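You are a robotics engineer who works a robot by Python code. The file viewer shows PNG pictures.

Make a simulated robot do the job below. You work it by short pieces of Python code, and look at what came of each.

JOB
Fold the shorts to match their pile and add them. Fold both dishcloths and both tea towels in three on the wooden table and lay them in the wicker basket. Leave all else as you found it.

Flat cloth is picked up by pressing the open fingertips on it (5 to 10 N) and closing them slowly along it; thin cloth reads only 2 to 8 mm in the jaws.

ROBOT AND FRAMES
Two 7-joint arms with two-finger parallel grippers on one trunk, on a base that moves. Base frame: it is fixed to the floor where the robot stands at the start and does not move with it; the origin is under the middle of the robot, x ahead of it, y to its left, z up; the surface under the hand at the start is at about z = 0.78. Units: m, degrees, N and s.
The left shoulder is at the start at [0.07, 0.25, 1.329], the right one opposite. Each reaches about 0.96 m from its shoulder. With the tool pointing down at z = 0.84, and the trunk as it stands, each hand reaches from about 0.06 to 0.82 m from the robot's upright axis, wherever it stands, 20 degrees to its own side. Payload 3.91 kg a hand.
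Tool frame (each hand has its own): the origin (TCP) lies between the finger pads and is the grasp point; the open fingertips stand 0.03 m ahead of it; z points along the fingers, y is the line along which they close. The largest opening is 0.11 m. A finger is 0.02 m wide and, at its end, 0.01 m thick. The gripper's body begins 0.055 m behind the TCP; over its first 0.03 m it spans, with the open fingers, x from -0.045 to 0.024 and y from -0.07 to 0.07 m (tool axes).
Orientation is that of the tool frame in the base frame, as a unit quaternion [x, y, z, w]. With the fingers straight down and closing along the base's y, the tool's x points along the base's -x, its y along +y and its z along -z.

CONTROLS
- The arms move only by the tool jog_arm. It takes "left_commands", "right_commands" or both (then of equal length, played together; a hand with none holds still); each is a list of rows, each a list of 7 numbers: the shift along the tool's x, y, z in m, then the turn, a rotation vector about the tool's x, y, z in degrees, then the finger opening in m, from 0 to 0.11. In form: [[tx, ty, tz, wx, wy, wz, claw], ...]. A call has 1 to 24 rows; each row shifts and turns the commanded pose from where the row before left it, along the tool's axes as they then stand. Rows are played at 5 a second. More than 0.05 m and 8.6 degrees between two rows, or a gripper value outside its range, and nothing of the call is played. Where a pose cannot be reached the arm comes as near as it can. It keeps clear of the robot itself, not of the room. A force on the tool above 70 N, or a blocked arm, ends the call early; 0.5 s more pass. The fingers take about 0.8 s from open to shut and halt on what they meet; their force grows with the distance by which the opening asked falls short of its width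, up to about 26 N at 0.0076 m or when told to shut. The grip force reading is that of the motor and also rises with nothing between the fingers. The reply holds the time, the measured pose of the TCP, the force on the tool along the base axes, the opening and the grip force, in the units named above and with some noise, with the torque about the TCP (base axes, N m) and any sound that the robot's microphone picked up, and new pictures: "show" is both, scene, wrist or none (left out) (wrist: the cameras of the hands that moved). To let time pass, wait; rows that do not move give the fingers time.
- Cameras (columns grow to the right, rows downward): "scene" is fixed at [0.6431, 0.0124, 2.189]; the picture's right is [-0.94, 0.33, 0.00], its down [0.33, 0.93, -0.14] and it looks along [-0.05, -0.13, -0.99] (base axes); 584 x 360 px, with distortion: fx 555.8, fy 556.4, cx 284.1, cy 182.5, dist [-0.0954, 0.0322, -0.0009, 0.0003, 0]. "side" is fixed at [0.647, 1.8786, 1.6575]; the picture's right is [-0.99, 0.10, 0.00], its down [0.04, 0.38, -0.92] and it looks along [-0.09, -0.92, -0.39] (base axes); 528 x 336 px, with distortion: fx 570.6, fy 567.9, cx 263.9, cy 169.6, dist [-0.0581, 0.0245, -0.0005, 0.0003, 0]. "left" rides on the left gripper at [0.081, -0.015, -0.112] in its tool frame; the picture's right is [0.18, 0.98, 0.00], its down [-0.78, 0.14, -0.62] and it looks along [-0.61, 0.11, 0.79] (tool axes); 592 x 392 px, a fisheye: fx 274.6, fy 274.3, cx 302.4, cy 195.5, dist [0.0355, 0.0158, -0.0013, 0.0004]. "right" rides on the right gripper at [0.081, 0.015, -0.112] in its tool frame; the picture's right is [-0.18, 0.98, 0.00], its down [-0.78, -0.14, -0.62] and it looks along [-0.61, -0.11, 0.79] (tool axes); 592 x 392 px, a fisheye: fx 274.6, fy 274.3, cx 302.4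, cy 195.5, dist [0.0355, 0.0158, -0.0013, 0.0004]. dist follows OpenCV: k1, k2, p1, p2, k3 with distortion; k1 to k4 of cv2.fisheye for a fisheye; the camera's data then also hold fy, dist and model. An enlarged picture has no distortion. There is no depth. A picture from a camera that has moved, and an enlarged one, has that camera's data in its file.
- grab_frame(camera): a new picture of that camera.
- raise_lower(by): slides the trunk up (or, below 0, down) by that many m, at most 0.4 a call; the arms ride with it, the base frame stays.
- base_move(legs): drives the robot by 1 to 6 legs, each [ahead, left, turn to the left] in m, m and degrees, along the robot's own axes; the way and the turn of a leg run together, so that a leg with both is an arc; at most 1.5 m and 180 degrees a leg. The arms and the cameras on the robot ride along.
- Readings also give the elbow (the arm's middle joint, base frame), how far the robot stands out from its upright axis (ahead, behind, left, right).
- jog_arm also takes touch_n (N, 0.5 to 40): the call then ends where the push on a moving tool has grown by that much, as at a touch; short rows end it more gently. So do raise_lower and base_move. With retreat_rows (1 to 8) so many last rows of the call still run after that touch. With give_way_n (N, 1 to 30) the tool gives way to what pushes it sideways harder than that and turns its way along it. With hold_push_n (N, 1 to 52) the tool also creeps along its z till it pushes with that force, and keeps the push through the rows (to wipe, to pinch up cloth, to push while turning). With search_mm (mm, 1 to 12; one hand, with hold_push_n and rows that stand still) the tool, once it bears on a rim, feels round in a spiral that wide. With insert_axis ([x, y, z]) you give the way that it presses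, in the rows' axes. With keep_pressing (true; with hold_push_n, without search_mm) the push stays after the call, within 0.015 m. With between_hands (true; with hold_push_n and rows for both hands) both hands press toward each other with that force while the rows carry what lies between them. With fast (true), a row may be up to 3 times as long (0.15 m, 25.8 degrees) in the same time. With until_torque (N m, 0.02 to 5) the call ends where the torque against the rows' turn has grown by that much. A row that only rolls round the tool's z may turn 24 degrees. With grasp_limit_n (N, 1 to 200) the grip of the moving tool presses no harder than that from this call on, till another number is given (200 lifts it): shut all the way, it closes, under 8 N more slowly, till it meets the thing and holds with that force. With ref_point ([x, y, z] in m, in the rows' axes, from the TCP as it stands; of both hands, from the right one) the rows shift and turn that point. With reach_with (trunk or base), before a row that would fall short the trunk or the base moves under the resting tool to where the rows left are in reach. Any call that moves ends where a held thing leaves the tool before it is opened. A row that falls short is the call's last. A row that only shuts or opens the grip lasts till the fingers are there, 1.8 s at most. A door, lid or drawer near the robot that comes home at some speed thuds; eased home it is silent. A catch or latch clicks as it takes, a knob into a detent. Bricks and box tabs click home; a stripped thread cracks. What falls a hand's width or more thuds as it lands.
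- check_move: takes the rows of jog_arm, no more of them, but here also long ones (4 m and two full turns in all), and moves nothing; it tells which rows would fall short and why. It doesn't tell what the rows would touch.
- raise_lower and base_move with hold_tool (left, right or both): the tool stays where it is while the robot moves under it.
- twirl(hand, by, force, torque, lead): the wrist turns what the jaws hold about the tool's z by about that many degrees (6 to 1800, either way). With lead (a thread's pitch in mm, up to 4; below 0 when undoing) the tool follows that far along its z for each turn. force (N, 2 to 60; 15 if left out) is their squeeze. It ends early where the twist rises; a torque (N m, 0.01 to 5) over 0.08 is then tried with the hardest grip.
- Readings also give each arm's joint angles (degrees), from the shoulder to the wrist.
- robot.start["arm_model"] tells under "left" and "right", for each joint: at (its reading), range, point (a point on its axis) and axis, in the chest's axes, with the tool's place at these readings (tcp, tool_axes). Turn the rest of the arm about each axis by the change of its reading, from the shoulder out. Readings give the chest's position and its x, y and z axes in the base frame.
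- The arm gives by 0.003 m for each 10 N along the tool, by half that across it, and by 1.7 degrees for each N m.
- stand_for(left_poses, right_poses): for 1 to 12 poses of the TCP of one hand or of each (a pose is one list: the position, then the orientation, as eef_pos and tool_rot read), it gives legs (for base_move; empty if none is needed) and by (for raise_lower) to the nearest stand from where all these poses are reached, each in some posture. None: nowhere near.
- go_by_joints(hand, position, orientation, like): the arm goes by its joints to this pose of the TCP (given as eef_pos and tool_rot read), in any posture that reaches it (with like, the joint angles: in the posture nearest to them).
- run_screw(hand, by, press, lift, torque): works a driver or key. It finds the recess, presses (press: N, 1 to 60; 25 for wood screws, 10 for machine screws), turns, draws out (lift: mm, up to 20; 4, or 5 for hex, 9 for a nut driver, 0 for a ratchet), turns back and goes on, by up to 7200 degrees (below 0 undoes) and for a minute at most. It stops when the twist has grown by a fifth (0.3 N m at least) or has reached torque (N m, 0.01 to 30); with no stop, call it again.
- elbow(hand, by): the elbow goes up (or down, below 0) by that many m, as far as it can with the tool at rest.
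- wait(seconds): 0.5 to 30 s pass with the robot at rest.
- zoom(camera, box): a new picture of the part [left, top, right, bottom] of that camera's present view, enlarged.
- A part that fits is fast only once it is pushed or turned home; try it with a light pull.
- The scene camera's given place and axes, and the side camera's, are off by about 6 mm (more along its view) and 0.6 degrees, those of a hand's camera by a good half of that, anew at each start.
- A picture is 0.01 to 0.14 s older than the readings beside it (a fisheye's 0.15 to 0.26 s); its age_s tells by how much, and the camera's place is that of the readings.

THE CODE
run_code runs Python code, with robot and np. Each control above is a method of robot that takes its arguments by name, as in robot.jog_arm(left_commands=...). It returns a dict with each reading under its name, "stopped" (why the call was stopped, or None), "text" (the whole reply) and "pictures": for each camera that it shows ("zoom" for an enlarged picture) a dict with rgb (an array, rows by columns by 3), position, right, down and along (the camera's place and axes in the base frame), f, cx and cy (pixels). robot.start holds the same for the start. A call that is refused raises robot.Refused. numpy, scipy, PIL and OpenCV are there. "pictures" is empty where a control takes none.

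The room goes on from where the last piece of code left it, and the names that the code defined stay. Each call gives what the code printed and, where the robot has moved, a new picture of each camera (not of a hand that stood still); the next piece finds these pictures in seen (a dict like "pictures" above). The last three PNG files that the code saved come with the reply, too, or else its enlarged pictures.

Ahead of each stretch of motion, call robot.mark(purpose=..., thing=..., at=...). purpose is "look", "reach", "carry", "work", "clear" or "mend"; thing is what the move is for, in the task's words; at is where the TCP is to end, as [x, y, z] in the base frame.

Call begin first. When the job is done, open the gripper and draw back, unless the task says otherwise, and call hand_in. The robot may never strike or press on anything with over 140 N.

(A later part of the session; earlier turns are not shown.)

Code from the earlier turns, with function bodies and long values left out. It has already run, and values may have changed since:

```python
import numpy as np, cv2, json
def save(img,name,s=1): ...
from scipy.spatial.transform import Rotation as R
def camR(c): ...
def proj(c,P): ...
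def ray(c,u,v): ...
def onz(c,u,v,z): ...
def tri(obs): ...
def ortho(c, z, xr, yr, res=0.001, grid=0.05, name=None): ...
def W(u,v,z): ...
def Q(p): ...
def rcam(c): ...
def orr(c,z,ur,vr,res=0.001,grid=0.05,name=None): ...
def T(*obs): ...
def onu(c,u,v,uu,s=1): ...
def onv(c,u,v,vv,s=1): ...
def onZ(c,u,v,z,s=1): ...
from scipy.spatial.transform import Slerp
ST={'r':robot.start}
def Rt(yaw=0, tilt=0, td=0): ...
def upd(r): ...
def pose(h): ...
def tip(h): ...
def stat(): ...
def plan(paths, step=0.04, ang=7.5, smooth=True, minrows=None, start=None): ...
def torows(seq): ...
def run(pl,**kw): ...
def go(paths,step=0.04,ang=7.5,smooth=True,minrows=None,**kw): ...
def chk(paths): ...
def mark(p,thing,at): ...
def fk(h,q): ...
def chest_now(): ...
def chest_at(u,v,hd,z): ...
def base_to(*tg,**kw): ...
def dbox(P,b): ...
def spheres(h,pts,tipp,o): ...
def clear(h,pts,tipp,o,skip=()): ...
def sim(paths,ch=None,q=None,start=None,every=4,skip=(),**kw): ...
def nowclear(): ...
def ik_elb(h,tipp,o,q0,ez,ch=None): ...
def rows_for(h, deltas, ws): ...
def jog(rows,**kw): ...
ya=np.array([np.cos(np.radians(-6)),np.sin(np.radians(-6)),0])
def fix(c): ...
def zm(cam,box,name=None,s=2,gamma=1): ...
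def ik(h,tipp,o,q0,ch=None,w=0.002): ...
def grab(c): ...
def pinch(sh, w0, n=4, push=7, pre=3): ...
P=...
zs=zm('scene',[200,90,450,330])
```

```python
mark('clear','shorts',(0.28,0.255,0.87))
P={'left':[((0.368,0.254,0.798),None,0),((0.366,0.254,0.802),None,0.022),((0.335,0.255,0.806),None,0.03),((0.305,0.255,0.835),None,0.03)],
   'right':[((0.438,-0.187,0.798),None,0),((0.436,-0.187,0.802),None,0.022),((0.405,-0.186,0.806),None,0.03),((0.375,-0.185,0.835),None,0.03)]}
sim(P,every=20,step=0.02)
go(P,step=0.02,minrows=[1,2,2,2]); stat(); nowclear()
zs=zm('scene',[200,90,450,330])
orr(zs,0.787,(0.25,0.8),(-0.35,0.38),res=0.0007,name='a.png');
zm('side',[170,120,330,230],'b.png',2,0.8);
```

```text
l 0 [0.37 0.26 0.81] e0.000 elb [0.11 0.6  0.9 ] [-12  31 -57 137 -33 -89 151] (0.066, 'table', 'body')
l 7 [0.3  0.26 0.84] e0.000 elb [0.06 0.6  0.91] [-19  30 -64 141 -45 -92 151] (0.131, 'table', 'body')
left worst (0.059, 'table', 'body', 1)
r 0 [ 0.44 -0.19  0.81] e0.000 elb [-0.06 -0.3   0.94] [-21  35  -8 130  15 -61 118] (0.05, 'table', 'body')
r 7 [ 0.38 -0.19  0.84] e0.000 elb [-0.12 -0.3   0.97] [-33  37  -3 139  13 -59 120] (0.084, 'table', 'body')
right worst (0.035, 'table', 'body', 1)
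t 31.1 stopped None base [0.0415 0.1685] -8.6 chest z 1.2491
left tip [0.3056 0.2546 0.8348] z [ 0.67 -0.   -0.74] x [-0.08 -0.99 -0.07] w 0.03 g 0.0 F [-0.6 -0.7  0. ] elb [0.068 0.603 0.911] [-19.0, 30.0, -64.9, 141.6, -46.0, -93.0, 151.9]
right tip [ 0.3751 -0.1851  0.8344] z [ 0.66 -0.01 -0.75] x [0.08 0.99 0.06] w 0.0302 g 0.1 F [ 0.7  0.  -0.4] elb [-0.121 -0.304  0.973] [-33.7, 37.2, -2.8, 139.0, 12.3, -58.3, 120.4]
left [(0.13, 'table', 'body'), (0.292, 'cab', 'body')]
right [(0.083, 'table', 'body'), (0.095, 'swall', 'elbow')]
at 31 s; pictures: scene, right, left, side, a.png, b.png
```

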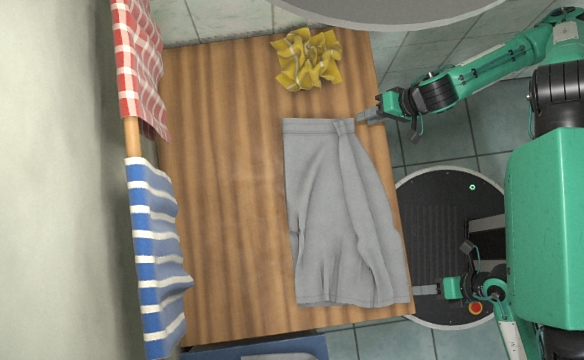

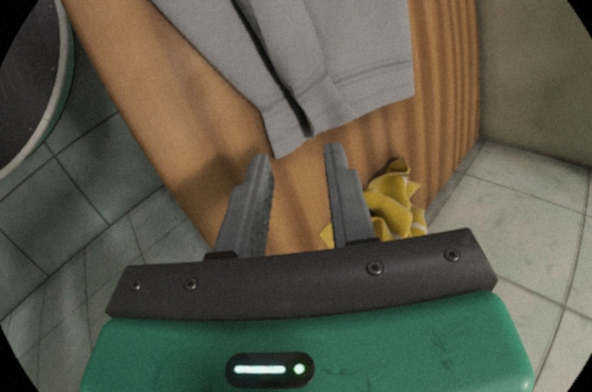

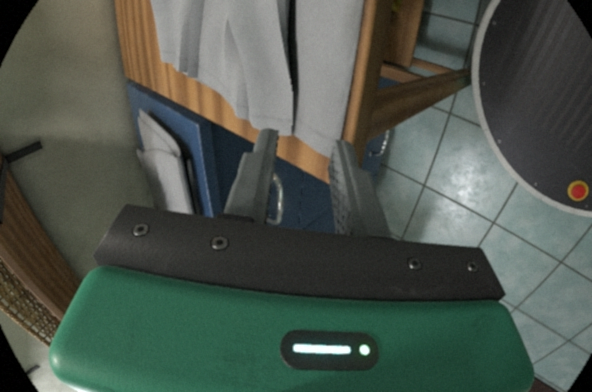

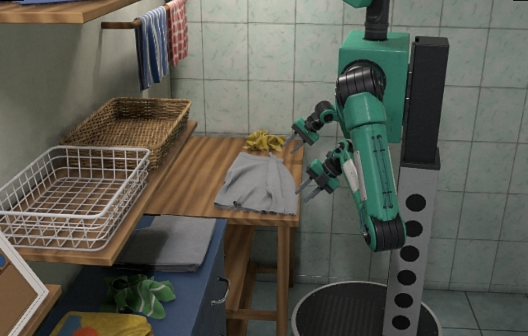

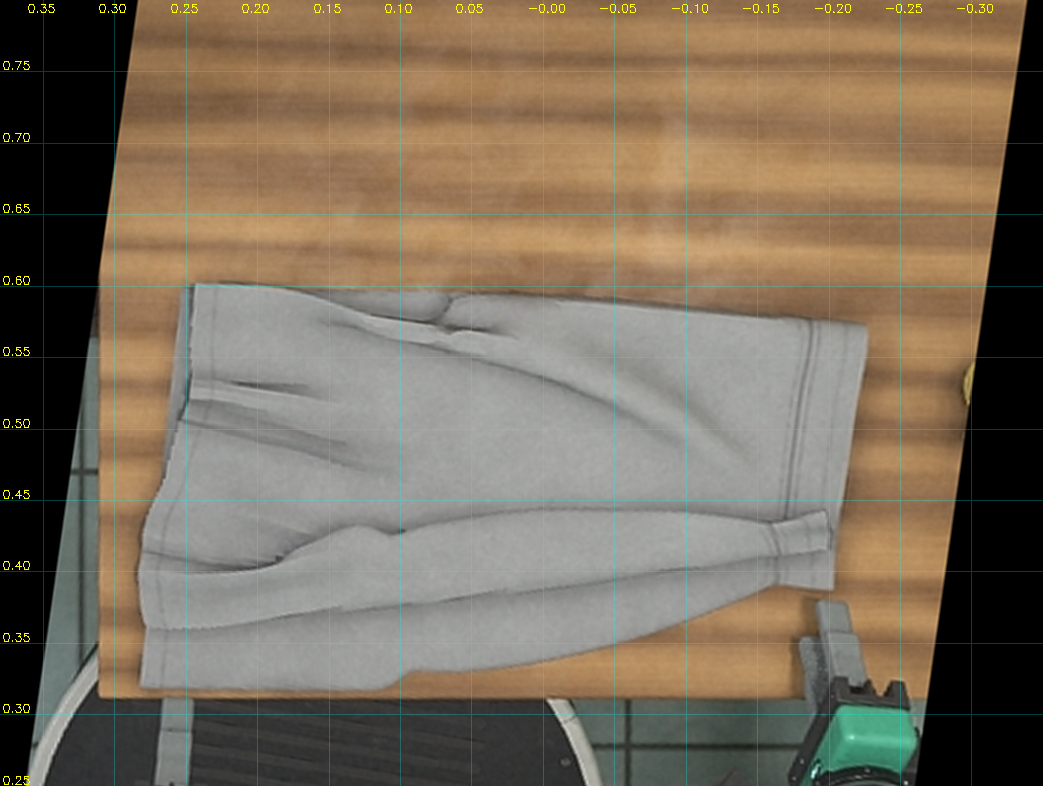

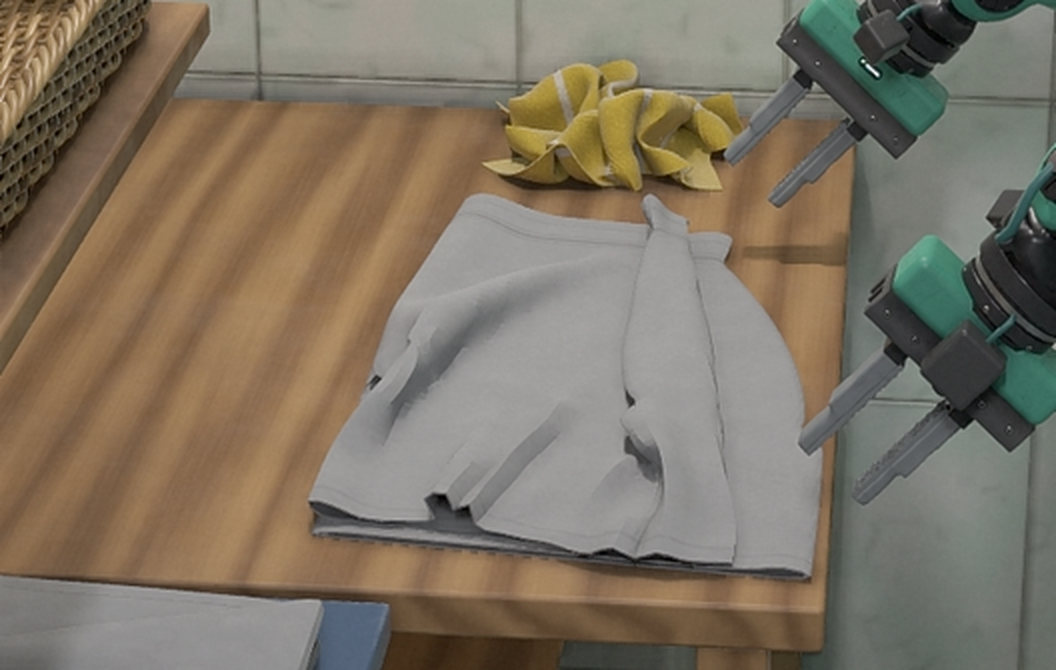

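```python
zm('side',[210,170,298,226],'a.png',2.5,0.9);
zm('right',[200,0,430,190],'b.png',1.8,0.9);
zm('left',[130,0,400,190],'c.png',1.8,0.9);
```

```text
at 31 s; pictures: a.png, b.png, c.png
```

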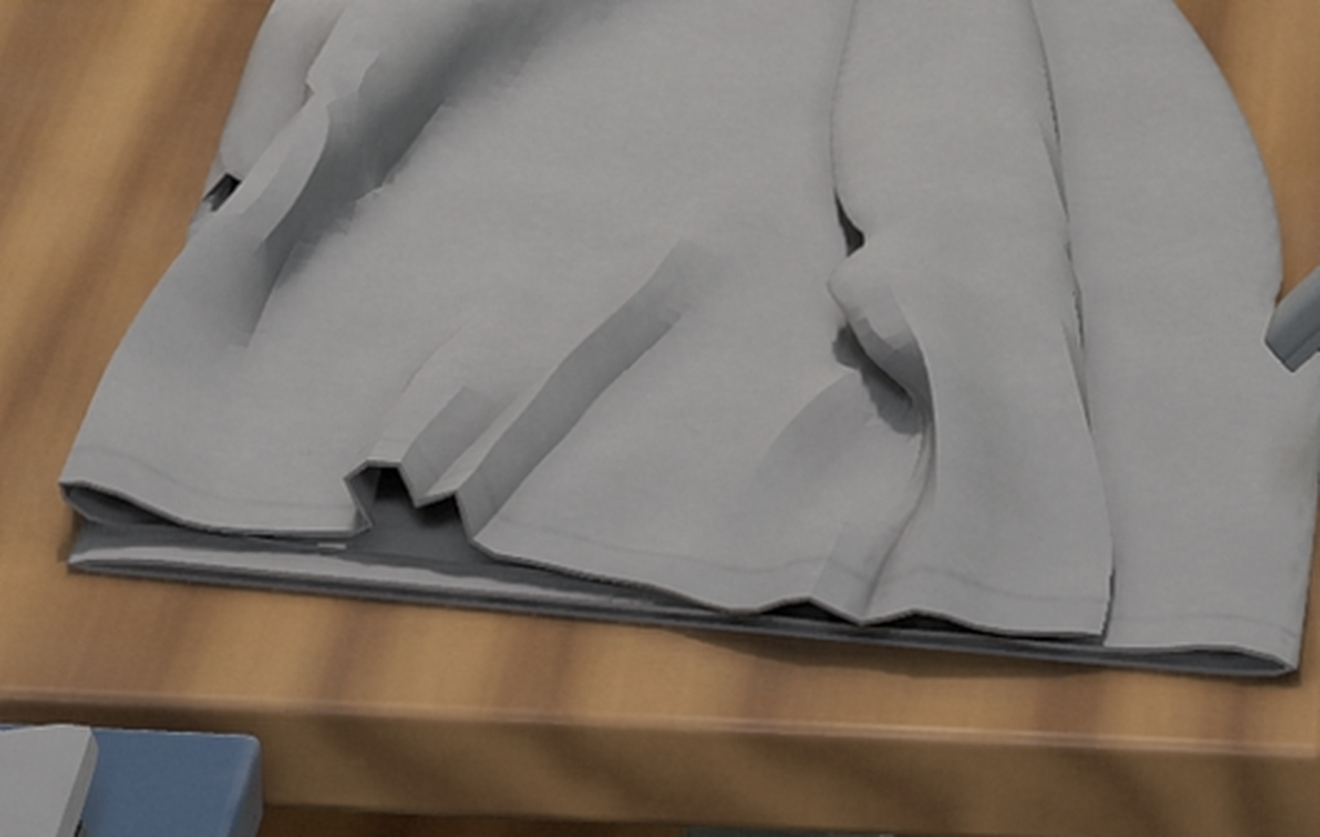

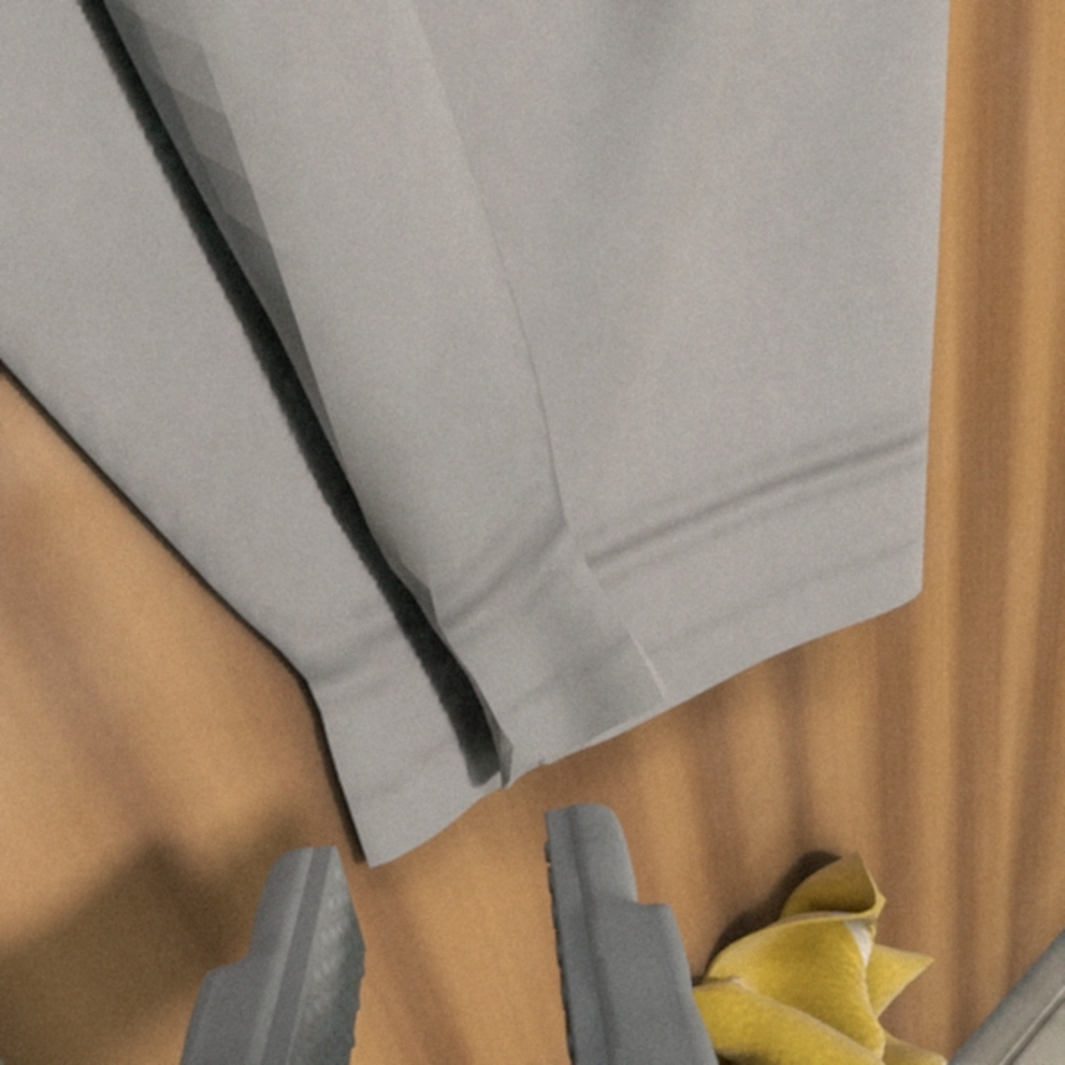

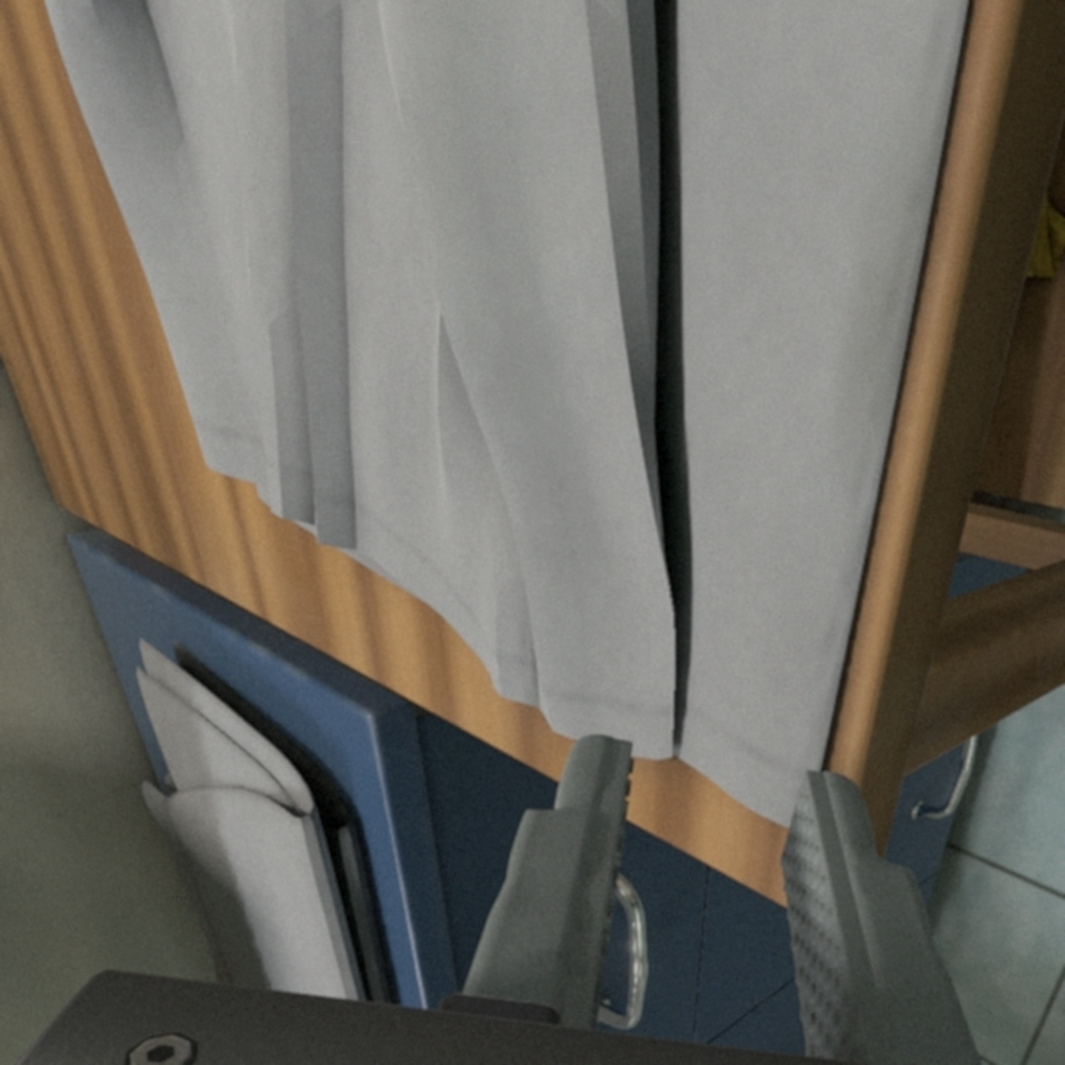

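```python
P={'left':[((0.39,0.22,0.85),Rt(35,20),0.07),((0.46,0.195,0.815),Rt(-4),0.10),((0.462,0.195,0.789),Rt(-4),0.10)],
   'right':[((0.44,-0.145,0.845),Rt(-50,20),0.07),((0.47,-0.125,0.812),Rt(-6),0.10),((0.47,-0.125,0.789),Rt(-6),0.10)]}
P2={h:P[h]+[((0.30 if h=='left' else 0.33,P[h][-1][0][1]+0.01,0.785),None,None)] for h in P}
sim(P2,every=2); print(chk(P2)['text'])
```

```text
l 0 [0.31 0.25 0.83] e0.000 elb [0.07 0.6  0.91] [-19  30 -65 141 -45 -93 152] (0.13, 'table', 'body')
l 2 [0.33 0.25 0.84] e0.000 elb [0.11 0.59 0.9 ] [-12  29 -63 143 -33 -98 137] (0.123, 'table', 'body')
l 4 [0.35 0.24 0.85] e0.000 elb [0.15 0.57 0.89] [  -5   27  -60  143  -20 -104  124] (0.122, 'table', 'body')
l 6 [0.37 0.23 0.85] e0.000 elb [0.19 0.56 0.88] [   2   25  -57  141   -8 -110  112] (0.123, 'table', 'body')
l 8 [0.39 0.22 0.85] e0.000 elb [0.24 0.54 0.88] [   9   23  -55  138    3 -115  102] (0.13, 'table', 'body')
l 10 [0.41 0.21 0.85] e0.000 elb [0.27 0.54 0.89] [  15   24  -53  133   16 -114   94] (0.136, 'table', 'body')
l 12 [0.44 0.2  0.84] e0.000 elb [0.31 0.54 0.91] [  21   25  -53  127   27 -112   85] (0.135, 'table', 'body')
l 14 [0.46 0.2  0.82] e0.000 elb [0.34 0.54 0.93] [  27   26  -55  120   37 -109   76] (0.126, 'table', 'body')
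l 16 [0.46 0.2  0.79] e0.000 elb [0.35 0.54 0.93] [  29   27  -59  114   39 -104   70] (0.093, 'table', 'body')
l 18 [0.43 0.2  0.79] e0.000 elb [0.35 0.55 0.93] [  28   28  -62  118   39 -104   74] (0.09, 'table', 'body')
l 20 [0.36 0.2  0.79] e0.000 elb [0.32 0.56 0.92] [  23   29  -68  127   34 -105   82] (0.089, 'table', 'body')
l 21 [0.3  0.2  0.78] e0.000 elb [0.3  0.56 0.91] [  20   29  -73  132   29 -107   87] (0.089, 'table', 'body')
left worst (0.089, 'table', 'body', 19)
r 0 [ 0.38 -0.19  0.83] e0.000 elb [-0.12 -0.3   0.97] [-33  37  -3 139  12 -59 120] (0.083, 'table', 'body')
r 2 [ 0.39 -0.17  0.84] e0.000 elb [-0.07 -0.34  0.97] [-23  43  -9 138  18 -67 114] (0.059, 'swall', 'elbow')
r 4 [ 0.41 -0.16  0.84] e0.000 elb [-0.01 -0.36  0.97] [-12  45 -16 136  23 -76 106] (0.04, 'swall', 'elbow')
r 6 [ 0.43 -0.15  0.84] e0.000 elb [ 0.04 -0.37  0.96] [ -2  45 -23 134  28 -84  97] (0.033, 'swall', 'elbow')
r 8 [ 0.44 -0.14  0.84] e0.000 elb [ 0.08 -0.37  0.96] [  7  44 -29 131  31 -91  88] (0.033, 'swall', 'elbow')
r 10 [ 0.45 -0.14  0.84] e0.000 elb [ 0.12 -0.37  0.96] [ 13  44 -33 126  38 -94  77] (0.032, 'swall', 'elbow')
r 12 [ 0.46 -0.13  0.83] e0.000 elb [ 0.15 -0.36  0.97] [ 20  42 -37 121  43 -97  65] (0.036, 'swall', 'elbow')
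r 14 [ 0.47 -0.13  0.82] e0.000 elb [ 0.18 -0.36  0.97] [  25   41  -43  116   47 -100   53] (0.04, 'swall', 'elbow')
r 16 [ 0.47 -0.12  0.79] e0.000 elb [ 0.18 -0.36  0.97] [ 26  40 -47 111  46 -98  47] (0.043, 'swall', 'elbow')
r 18 [ 0.45 -0.12  0.79] e0.000 elb [ 0.17 -0.37  0.98] [ 24  42 -48 115  46 -97  49] (0.034, 'swall', 'elbow')
r 20 [ 0.38 -0.12  0.79] e0.000 elb [ 0.12 -0.39  0.99] [ 17  48 -48 125  44 -95  54] (0.013, 'swall', 'elbow')
r 21 [ 0.33 -0.12  0.78] e0.000 elb [ 0.09 -0.4   1.  ] [ 12  51 -49 131  41 -94  58] (0.001, 'swall', 'elbow')
right worst (0.001, 'swall', 'elbow', 21)
left hand would fall short: row 1, 2, 3, 4 (row 1: the arm would meet the robot's body; short by 0.091 m and 47.0 degrees; another posture of the arm reaches the last pose; with reach_with the robot looks for a place from which the rows are in reach)
at 31 s; pictures: scene, side
```

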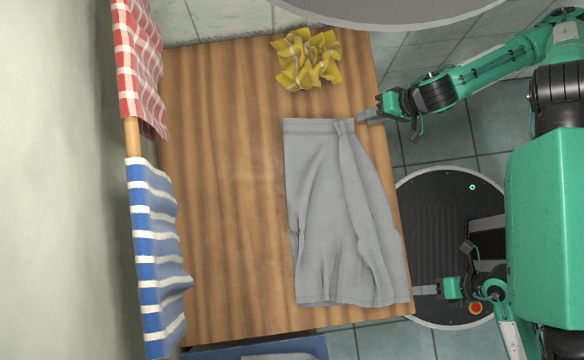

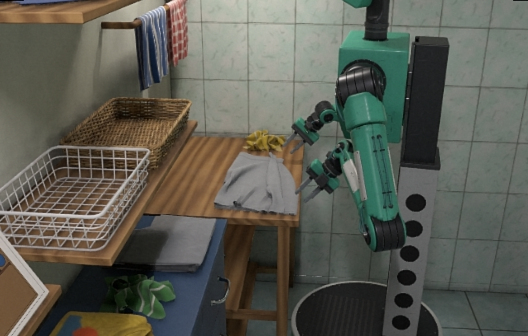

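```python
def holdsim(ch,n=8):
    cp,cR=chest_now(); out={}
    sl=Slerp([0,1],R.from_matrix([cR,ch[1]]))
    for h in ('left','right'):
        q=ST['r'][h+'_joint angles']; worst=(9,)
        for t in np.linspace(0,1,n+1)[1:]:
            q,e,pts=ik(h,tip(h),pose(h)[1],q,(cp+(ch[0]-cp)*t,sl(t).as_matrix())); worst=min(worst,clear(h,pts,tip(h),pose(h)[1])[0])
        print(h,'hold ->',np.round(q),np.round(pts[3],2),worst,'e',round(e,3)); out[h]=q
    return out
for z in (1.25,1.32):
    ch=chest_at(-0.07,0.18,-4,z); q=holdsim(ch)
    P3={'left':P2['left']+[((0.40,0.15,0.85),None,None),((0.575,0.05,0.80),None,None)],'right':P2['right']+[((0.33,-0.05,0.83),None,None),((0.36,0.07,0.80),None,None)]}
    sim(P3,ch=ch,q=q,every=5)
```

```text
left hold -> [ -4.  24. -56. 135. -27. -92. 142.] [0.02 0.58 0.88] (0.13, 'table', 'body') e 0.0
right hold -> [-19.  37.  -4. 129.  18. -63. 121.] [-0.11 -0.31  0.94] (0.083, 'table', 'body') e 0.0
l 0 [0.31 0.25 0.83] e0.000 elb [0.02 0.58 0.88] [ -4  24 -56 135 -27 -92 142] (0.13, 'table', 'body')
l 5 [0.36 0.23 0.85] e0.000 elb [0.13 0.55 0.89] [  14   22  -53  130    2 -103  114] (0.121, 'table', 'body')
l 10 [0.41 0.21 0.85] e0.000 elb [0.23 0.54 0.93] [  30   21  -55  117   26 -107   89] (0.136, 'table', 'body')
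l 15 [0.46 0.2  0.82] e0.000 elb [0.29 0.52 0.97] [  42   19  -60   97   46 -102   61] (0.119, 'table', 'body')
l 20 [0.32 0.2  0.79] e0.000 elb [0.24 0.56 0.94] [  32   25  -69  116   40 -102   75] (0.089, 'table', 'body')
l 25 [0.4  0.15 0.85] e0.000 elb [0.31 0.5  0.98] [  46   16  -67  105   50 -105   74] (0.154, 'table', 'body')
l 30 [0.54 0.07 0.82] e0.000 elb [0.36 0.39 1.04] [ 57   1 -70  66  52 -92  59] (0.124, 'table', 'body')
l 31 [0.57 0.05 0.8 ] e0.000 elb [0.36 0.35 1.05] [ 58  -5 -70  53  52 -87  53] (0.104, 'table', 'body')
left worst (0.089, 'table', 'body', 19)
r 0 [ 0.38 -0.19  0.83] e0.000 elb [-0.11 -0.31  0.94] [-19  37  -4 129  18 -63 121] (0.083, 'table', 'body')
r 5 [ 0.42 -0.16  0.84] e0.000 elb [ 0.01 -0.35  0.96] [  4  44 -20 123  31 -79  99] (0.048, 'swall', 'elbow')
r 10 [ 0.45 -0.14  0.84] e0.000 elb [ 0.1  -0.35  0.98] [ 22  43 -33 113  42 -92  73] (0.053, 'swall', 'elbow')
r 15 [ 0.47 -0.12  0.81] e0.000 elb [ 0.16 -0.33  0.99] [ 34  39 -44  99  50 -98  41] (0.073, 'swall', 'elbow')
r 20 [ 0.34 -0.12  0.79] e0.000 elb [ 0.07 -0.37  0.99] [ 19  48 -44 117  48 -94  51] (0.029, 'swall', 'elbow')
r 25 [ 0.33 -0.05  0.83] e0.000 elb [ 0.11 -0.34  0.97] [  24   41  -48  124   47 -104   61] (0.062, 'swall', 'elbow')
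r 30 [0.35 0.05 0.81] e0.000 elb [ 0.17 -0.27  0.95] [  32   29  -59  116   44 -105   68] (0.116, 'table', 'body')
r 31 [0.36 0.07 0.8 ] e0.000 elb [ 0.18 -0.25  0.95] [  33   26  -61  112   43 -103   69] (0.104, 'table', 'body')
right worst (0.026, 'swall', 'elbow', 21)
left hold -> [ -6.  27. -57. 125. -29. -82. 150.] [0.01 0.59 0.96] (0.13, 'table', 'body') e 0.0
right hold -> [-21.  34.  -7. 121.  13. -53. 119.] [-0.13 -0.29  1.  ] (0.083, 'table', 'body') e 0.0
l 0 [0.31 0.25 0.83] e0.000 elb [0.01 0.59 0.96] [ -6  27 -57 125 -29 -82 150] (0.13, 'table', 'body')
l 5 [0.36 0.23 0.85] e0.000 elb [0.12 0.58 0.96] [ 12  26 -58 122   0 -92 119] (0.121, 'table', 'body')
l 10 [0.41 0.21 0.85] e0.000 elb [0.21 0.55 0.99] [ 28  23 -59 110  23 -96  90] (0.136, 'table', 'body')
l 15 [0.46 0.2  0.82] e0.000 elb [0.27 0.51 1.02] [ 38  18 -62  90  41 -94  58] (0.119, 'table', 'body')
l 20 [0.32 0.2  0.79] e0.000 elb [0.2  0.56 0.99] [ 26  24 -68 108  33 -95  69] (0.089, 'table', 'body')
l 25 [0.4  0.15 0.85] e0.000 elb [0.27 0.49 1.01] [  37   15  -65   99   40 -101   67] (0.154, 'table', 'body')
l 30 [0.54 0.07 0.82] e0.000 elb [0.33 0.37 1.07] [ 49  -2 -65  58  43 -88  52] (0.124, 'table', 'body')
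l 31 [0.57 0.05 0.8 ] e0.000 elb [0.33 0.32 1.09] [ 53  -9 -64  42  43 -81  46] (0.104, 'table', 'body')
left worst (0.089, 'table', 'body', 19)
r 0 [ 0.38 -0.19  0.83] e0.000 elb [-0.13 -0.29  1.  ] [-21  34  -7 121  13 -53 119] (0.083, 'table', 'body')
r 5 [ 0.42 -0.16  0.84] e0.000 elb [-0.01 -0.34  1.02] [  0  42 -23 116  26 -70  98] (0.063, 'swall', 'elbow')
r 10 [ 0.45 -0.14  0.84] e0.000 elb [ 0.08 -0.33  1.03] [ 18  41 -35 106  37 -83  71] (0.064, 'swall', 'elbow')
r 15 [ 0.47 -0.12  0.81] e0.000 elb [ 0.15 -0.31  1.04] [ 30  36 -46  92  46 -90  39] (0.087, 'swall', 'elbow')
r 20 [ 0.34 -0.12  0.79] e0.000 elb [ 0.06 -0.35  1.04] [ 16  45 -47 109  42 -86  48] (0.045, 'swall', 'elbow')
r 25 [ 0.33 -0.05  0.83] e0.000 elb [ 0.08 -0.33  1.02] [ 18  40 -49 117  40 -96  56] (0.074, 'swall', 'elbow')
r 30 [0.35 0.05 0.81] e0.000 elb [ 0.13 -0.25  0.99] [ 24  26 -56 109  35 -99  61] (0.116, 'table', 'body')
r 31 [0.36 0.07 0.8 ] e0.000 elb [ 0.14 -0.23  0.99] [ 25  23 -58 105  33 -98  62] (0.104, 'table', 'body')
right worst (0.042, 'swall', 'elbow', 21)
at 31 s; pictures: none, as the robot has not moved
```

```python
ch=chest_at(-0.05,0.22,-15,1.25); q=holdsim(ch)
sim(P3,ch=ch,q=q,every=5);
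```

```text
left hold -> [-11.  23. -56. 137. -37. -97. 149.] [0.07 0.59 0.88] (0.13, 'table', 'body') e 0.0
right hold -> [ -7.  38. -13. 124.  24. -63. 113.] [-0.13 -0.27  0.93] (0.083, 'table', 'body') e 0.0
l 0 [0.31 0.25 0.83] e0.000 elb [0.07 0.59 0.88] [-11  23 -55 137 -37 -96 148] (0.13, 'table', 'body')
l 5 [0.36 0.23 0.85] e0.000 elb [0.17 0.56 0.88] [   5   22  -49  135   -7 -108  117] (0.121, 'table', 'body')
l 10 [0.41 0.21 0.85] e0.000 elb [0.26 0.54 0.91] [  21   23  -47  123   20 -112   93] (0.136, 'table', 'body')
l 15 [0.46 0.2  0.82] e0.000 elb [0.33 0.53 0.95] [  34   25  -52  106   43 -106   68] (0.119, 'table', 'body')
l 20 [0.32 0.2  0.79] e0.000 elb [0.28 0.56 0.92] [  24   27  -63  121   35 -105   83] (0.089, 'table', 'body')
l 25 [0.4  0.15 0.85] e0.000 elb [0.36 0.5  0.97] [  40   22  -62  112   47 -108   82] (0.154, 'table', 'body')
l 30 [0.54 0.07 0.82] e0.000 elb [0.41 0.41 1.02] [ 53  11 -66  77  51 -95  67] (0.122, 'shelf', 'fore')
l 31 [0.57 0.05 0.8 ] e0.000 elb [0.41 0.38 1.03] [ 55   7 -66  66  51 -91  62] (0.104, 'table', 'body')
left worst (0.089, 'table', 'body', 19)
r 0 [ 0.38 -0.19  0.83] e0.000 elb [-0.13 -0.27  0.93] [ -7  38 -13 124  24 -63 113] (0.083, 'table', 'body')
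r 5 [ 0.42 -0.16  0.84] e0.000 elb [-0.02 -0.3   0.95] [ 14  40 -28 117  34 -80  91] (0.095, 'swall', 'elbow')
r 10 [ 0.45 -0.14  0.84] e0.000 elb [ 0.07 -0.31  0.97] [ 30  36 -40 107  42 -91  65] (0.094, 'swall', 'elbow')
r 15 [ 0.47 -0.12  0.81] e0.000 elb [ 0.14 -0.29  1.  ] [ 41  31 -51  92  50 -98  35] (0.11, 'swall', 'elbow')
r 20 [ 0.34 -0.12  0.79] e0.000 elb [ 0.04 -0.33  0.99] [ 28  42 -52 112  48 -95  43] (0.069, 'swall', 'elbow')
r 25 [ 0.33 -0.05  0.83] e0.000 elb [ 0.07 -0.31  0.98] [  31   37  -55  119   48 -104   54] (0.092, 'swall', 'elbow')
r 30 [0.35 0.05 0.81] e0.000 elb [ 0.14 -0.25  0.96] [  37   25  -65  113   45 -104   62] (0.116, 'table', 'body')
r 31 [0.36 0.07 0.8 ] e0.000 elb [ 0.15 -0.23  0.96] [  37   22  -67  110   44 -102   63] (0.104, 'table', 'body')
right worst (0.065, 'swall', 'elbow', 21)
at 31 s; pictures: none, as the robot has not moved
```

```python
mark('reach','shorts',(0.462,0.195,0.82))
r=base_to((-0.05,0.22,-15),hold_tool='both'); stat()
def chk(paths,**kw):
    pl=plan(paths,**kw); n=len(next(iter(pl.values())))-1; k=int(np.ceil(n/24))
    idx=list(range(0,n,k))+[n]
    return robot.check_move(**{h+'_commands':torows([s[i] for i in idx]) for h,s in pl.items()})['text']
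P={'left':[((0.39,0.22,0.85),Rt(45,22),0.07),((0.46,0.195,0.815),Rt(-4),0.10),((0.462,0.195,0.792),Rt(-4),0.10)],
   'right':[((0.44,-0.145,0.845),Rt(-50,20),0.07),((0.47,-0.125,0.815),Rt(-6),0.10),((0.47,-0.125,0.792),Rt(-6),0.10)]}
t=chk(P); print(t)
if 'every row' in t:
    go(P,ang=8.2); stat(); nowclear()
```

```text
[[-0.1001672296364487, 0.03166402588829147, -6.400000000000002]] None
t 33.9 stopped None base [-0.0443  0.2214] -15.2 chest z 1.2491
left tip [0.3077 0.2539 0.8345] z [ 0.67 -0.   -0.75] x [-0.08 -0.99 -0.07] w 0.03 g 0.1 F [-0.7 -0.6  0. ] elb [0.069 0.594 0.878] [-9.8, 22.9, -55.6, 136.7, -35.9, -97.1, 148.2]
right tip [ 0.3766 -0.1849  0.8337] z [ 0.66 -0.01 -0.75] x [0.09 0.99 0.07] w 0.0302 g 0.1 F [ 0.4 -0.1  0. ] elb [-0.124 -0.266  0.929] [-6.4, 37.4, -13.1, 123.8, 23.8, -63.7, 112.9]
every row is in reach
t 37.3 stopped None base [-0.0443  0.2214] -15.2 chest z 1.2492
left tip [0.462  0.1959 0.7924] z [ 0.  0. -1.] x [-1.    0.07  0.  ] w 0.1 g 0.0 F [-0.1 -0.2  0.3] elb [0.326 0.536 0.944] [32.6, 24.5, -52.8, 103.8, 41.0, -103.2, 66.6]
right tip [ 0.4702 -0.1241  0.7922] z [-0.  0. -1.] x [-0.99  0.1   0.  ] w 0.1002 g 0.0 F [-0.3 -0.2 -0.2] elb [ 0.135 -0.286  0.992] [40.9, 31.0, -52.6, 90.6, 49.4, -95.3, 34.3]
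left [(0.096, 'table', 'body'), (0.122, 'cab', 'body')]
right [(0.096, 'table', 'body'), (0.112, 'swall', 'elbow')]
at 37 s; pictures: scene, right, left, side
```

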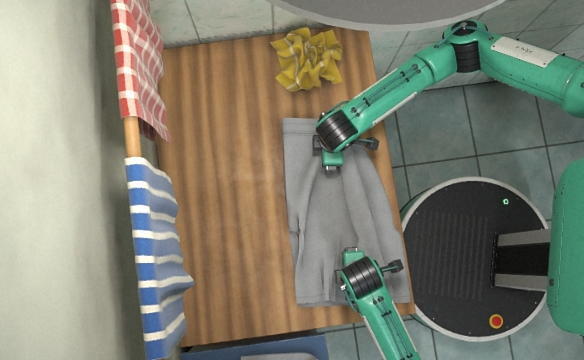

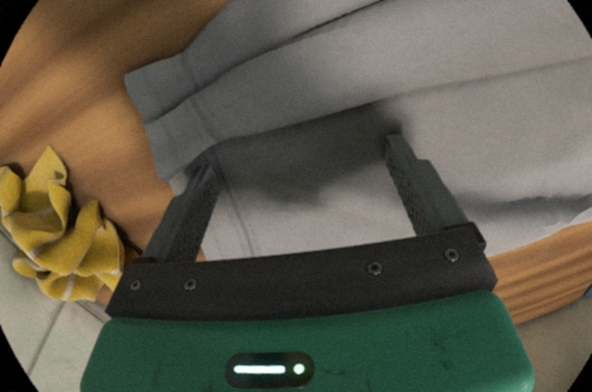

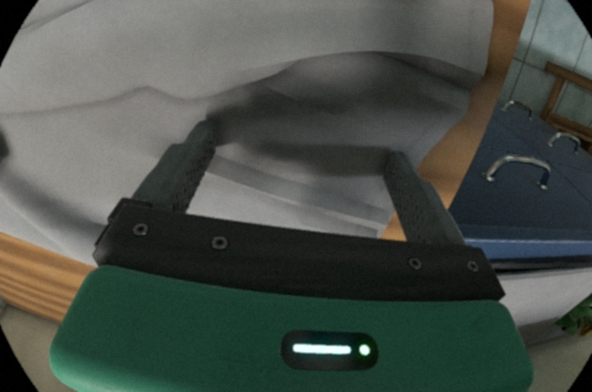

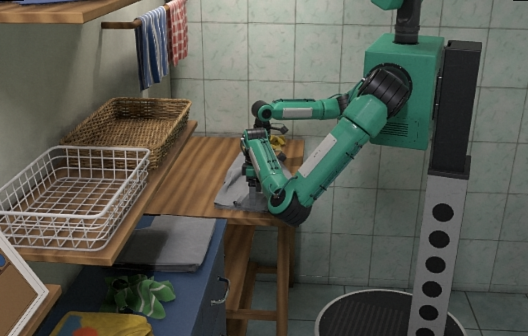

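```python
mark('work','shorts',(0.30,0.205,0.815))
r=jog({h:rows_for(h,[(0,0,0)]*5,[0.10]*5) for h in ('left','right')},hold_push_n=3); stat()
ZL,ZR=tip('left')[2],tip('right')[2]
```

```text
t 38.8 stopped None base [-0.0442  0.2214] -15.2 chest z 1.2492
left tip [0.4622 0.1953 0.7872] z [ 0.  0. -1.] x [-1.    0.07  0.  ] w 0.1 g 0.0 F [-0.4 -0.2  0.4] elb [0.324 0.535 0.943] [32.3, 24.4, -53.0, 103.3, 40.6, -102.6, 66.4]
right tip [ 0.4698 -0.1247  0.7861] z [ 0.  0. -1.] x [-0.99  0.1   0.  ] w 0.1001 g 0.0 F [-0.   0.1  0.4] elb [ 0.133 -0.286  0.99 ] [40.5, 30.9, -52.8, 90.2, 49.0, -94.7, 34.1]
at 39 s; pictures: scene, right, left, side
```

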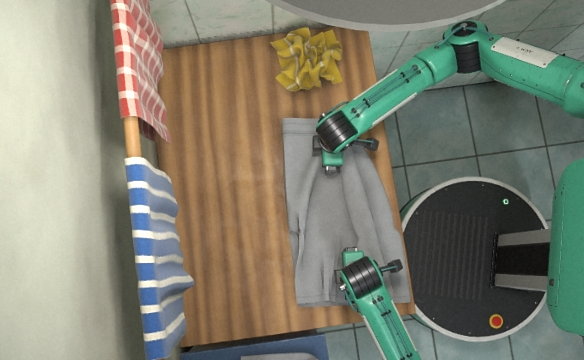

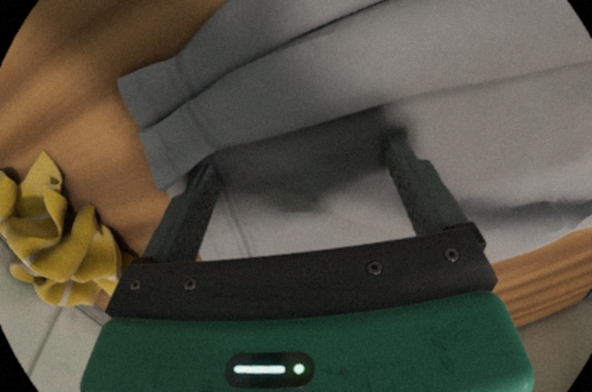

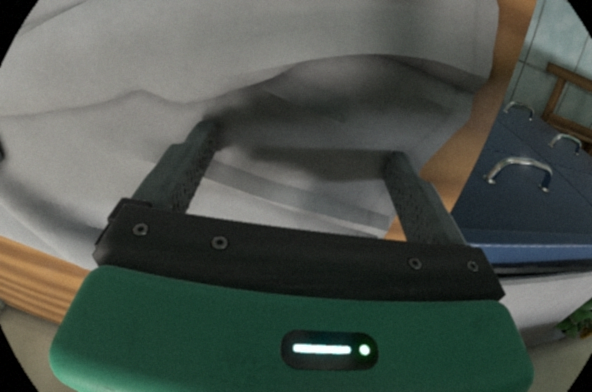

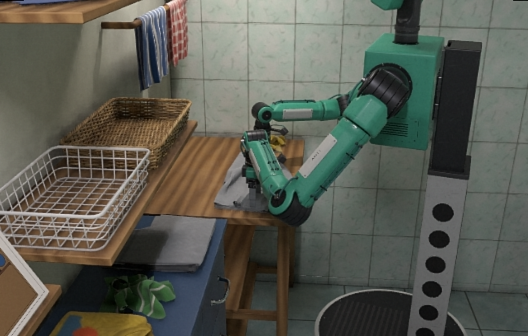

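```python
d=np.array([-0.02,0.0015,0])
r=jog({'left':rows_for('left',[d+[0,0,-0.0012]]+[d]*3,[0.10]*4),'right':rows_for('right',[d+[0,0,-0.0008]]+[d]*3,[0.10]*4)}); stat()
zs=zm('scene',[200,90,450,330])
orr(zs,0.787,(0.25,0.8),(-0.35,0.38),res=0.0007,name='a.png');
```

```text
t 40.1 stopped None base [-0.0442  0.2214] -15.2 chest z 1.2493
left tip [0.3809 0.2023 0.7857] z [ 0.  0. -1.] x [-1.    0.07 -0.  ] w 0.1 g 0.0 F [ 0.5 -0.2  0.5] elb [0.289 0.553 0.923] [25.8, 25.7, -55.4, 114.5, 36.8, -105.4, 73.6]
right tip [ 0.39   -0.1187  0.7859] z [ 0. -0. -1.] x [-1.   0.1 -0. ] w 0.1001 g 0.0 F [ 0.  -0.1  1.3] elb [ 0.074 -0.314  0.984] [32.9, 38.1, -51.9, 104.9, 48.4, -95.6, 40.1]
at 40 s; pictures: scene, right, left, side, a.png
```

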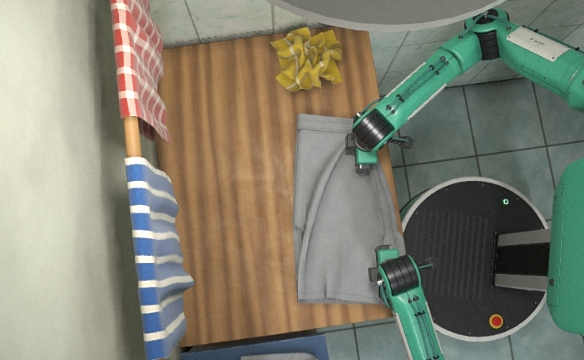

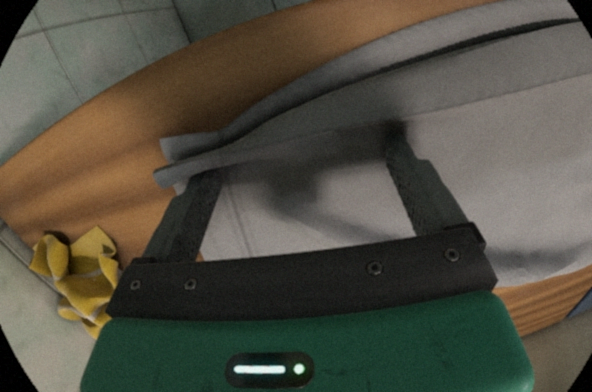

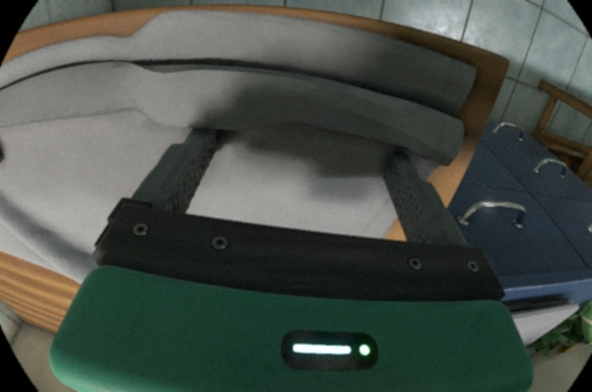

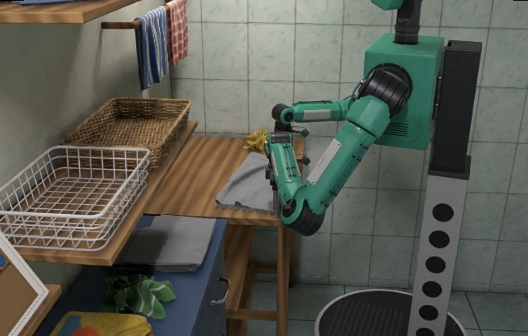

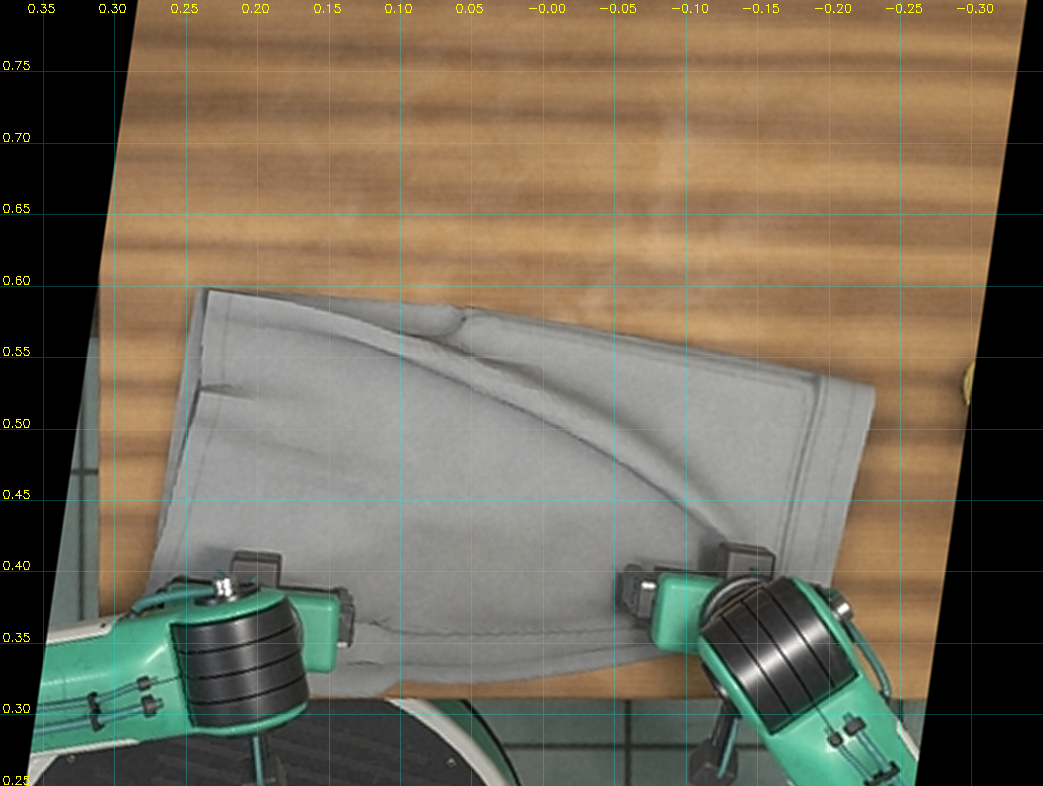

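```python
r=jog({'left':rows_for('left',[d+[0,0,0.001]]+[d]*2+[d+[0,0,0.004]],[0.10]*4),'right':rows_for('right',[d*0.6+[0,0,0.003]]+[d]*2+[d+[0,0,0.004]],[0.10]*4)}); stat(); nowclear()
zs=zm('scene',[200,90,450,330])
orr(zs,0.787,(0.25,0.8),(-0.35,0.38),res=0.0007,name='a.png');
```

```text
t 41.5 stopped None base [-0.0443  0.2214] -15.2 chest z 1.2492
left tip [0.3019 0.2084 0.7909] z [ 0. -0. -1.] x [-1.    0.07 -0.  ] w 0.1 g 0.0 F [-0.   0.2  0.1] elb [0.266 0.566 0.914] [21.9, 26.8, -61.5, 124.1, 33.5, -107.7, 82.5]
right tip [ 0.3177 -0.1127  0.7931] z [ 0.  0. -1.] x [-0.99  0.1  -0.  ] w 0.1002 g 0.0 F [ 0.2  0.1 -0.6] elb [ 0.021 -0.336  0.99 ] [26.3, 44.6, -51.0, 117.1, 47.9, -95.8, 45.5]
left [(0.095, 'table', 'body'), (0.22, 'cab', 'body')]
right [(0.063, 'swall', 'elbow'), (0.097, 'table', 'body')]
at 42 s; pictures: scene, right, left, side, a.png
```

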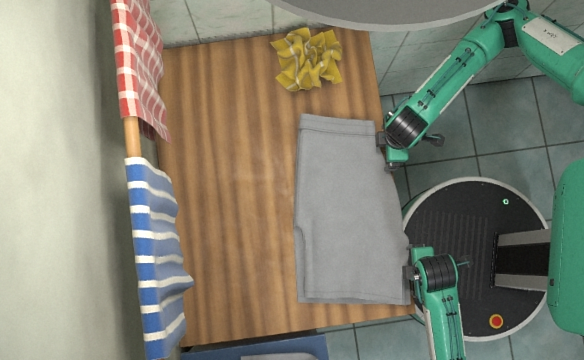

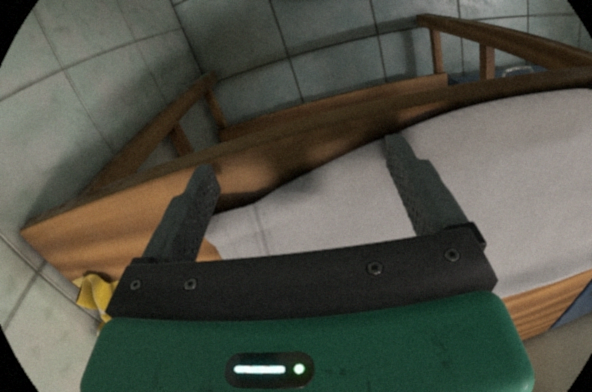

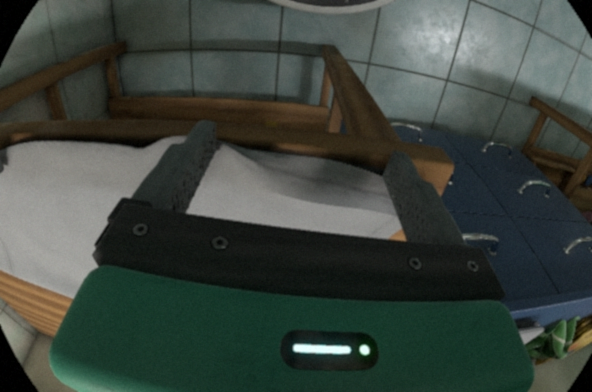

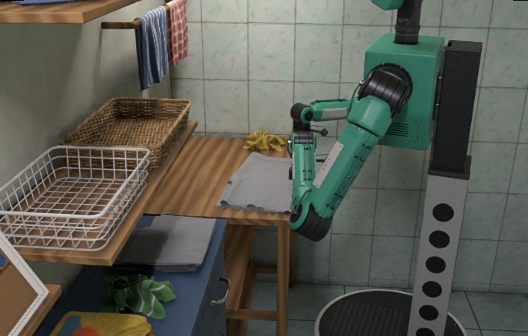

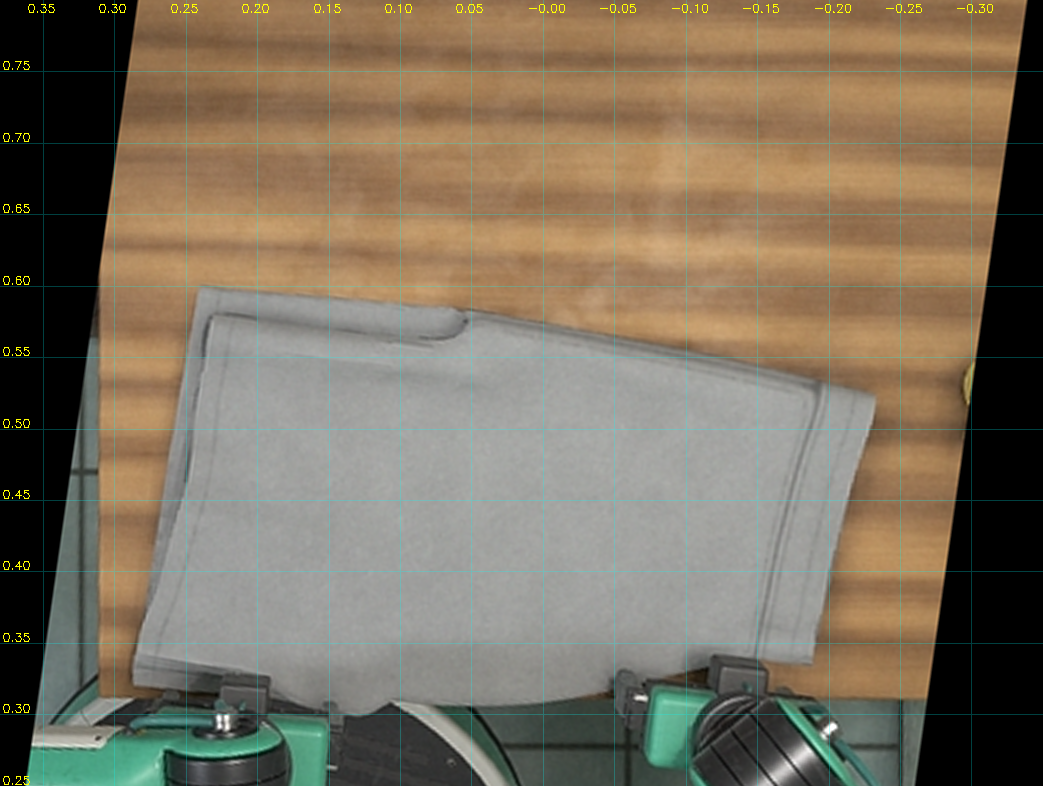

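```python
zm('left',[190,70,440,280],'a.png',2,0.7);
zm('side',[230,175,318,231],'b.png',2.5,0.8);
zm('scene',[360,250,440,320],'c.png',2,0.9);
```

```text
at 42 s; pictures: a.png, b.png, c.png
```

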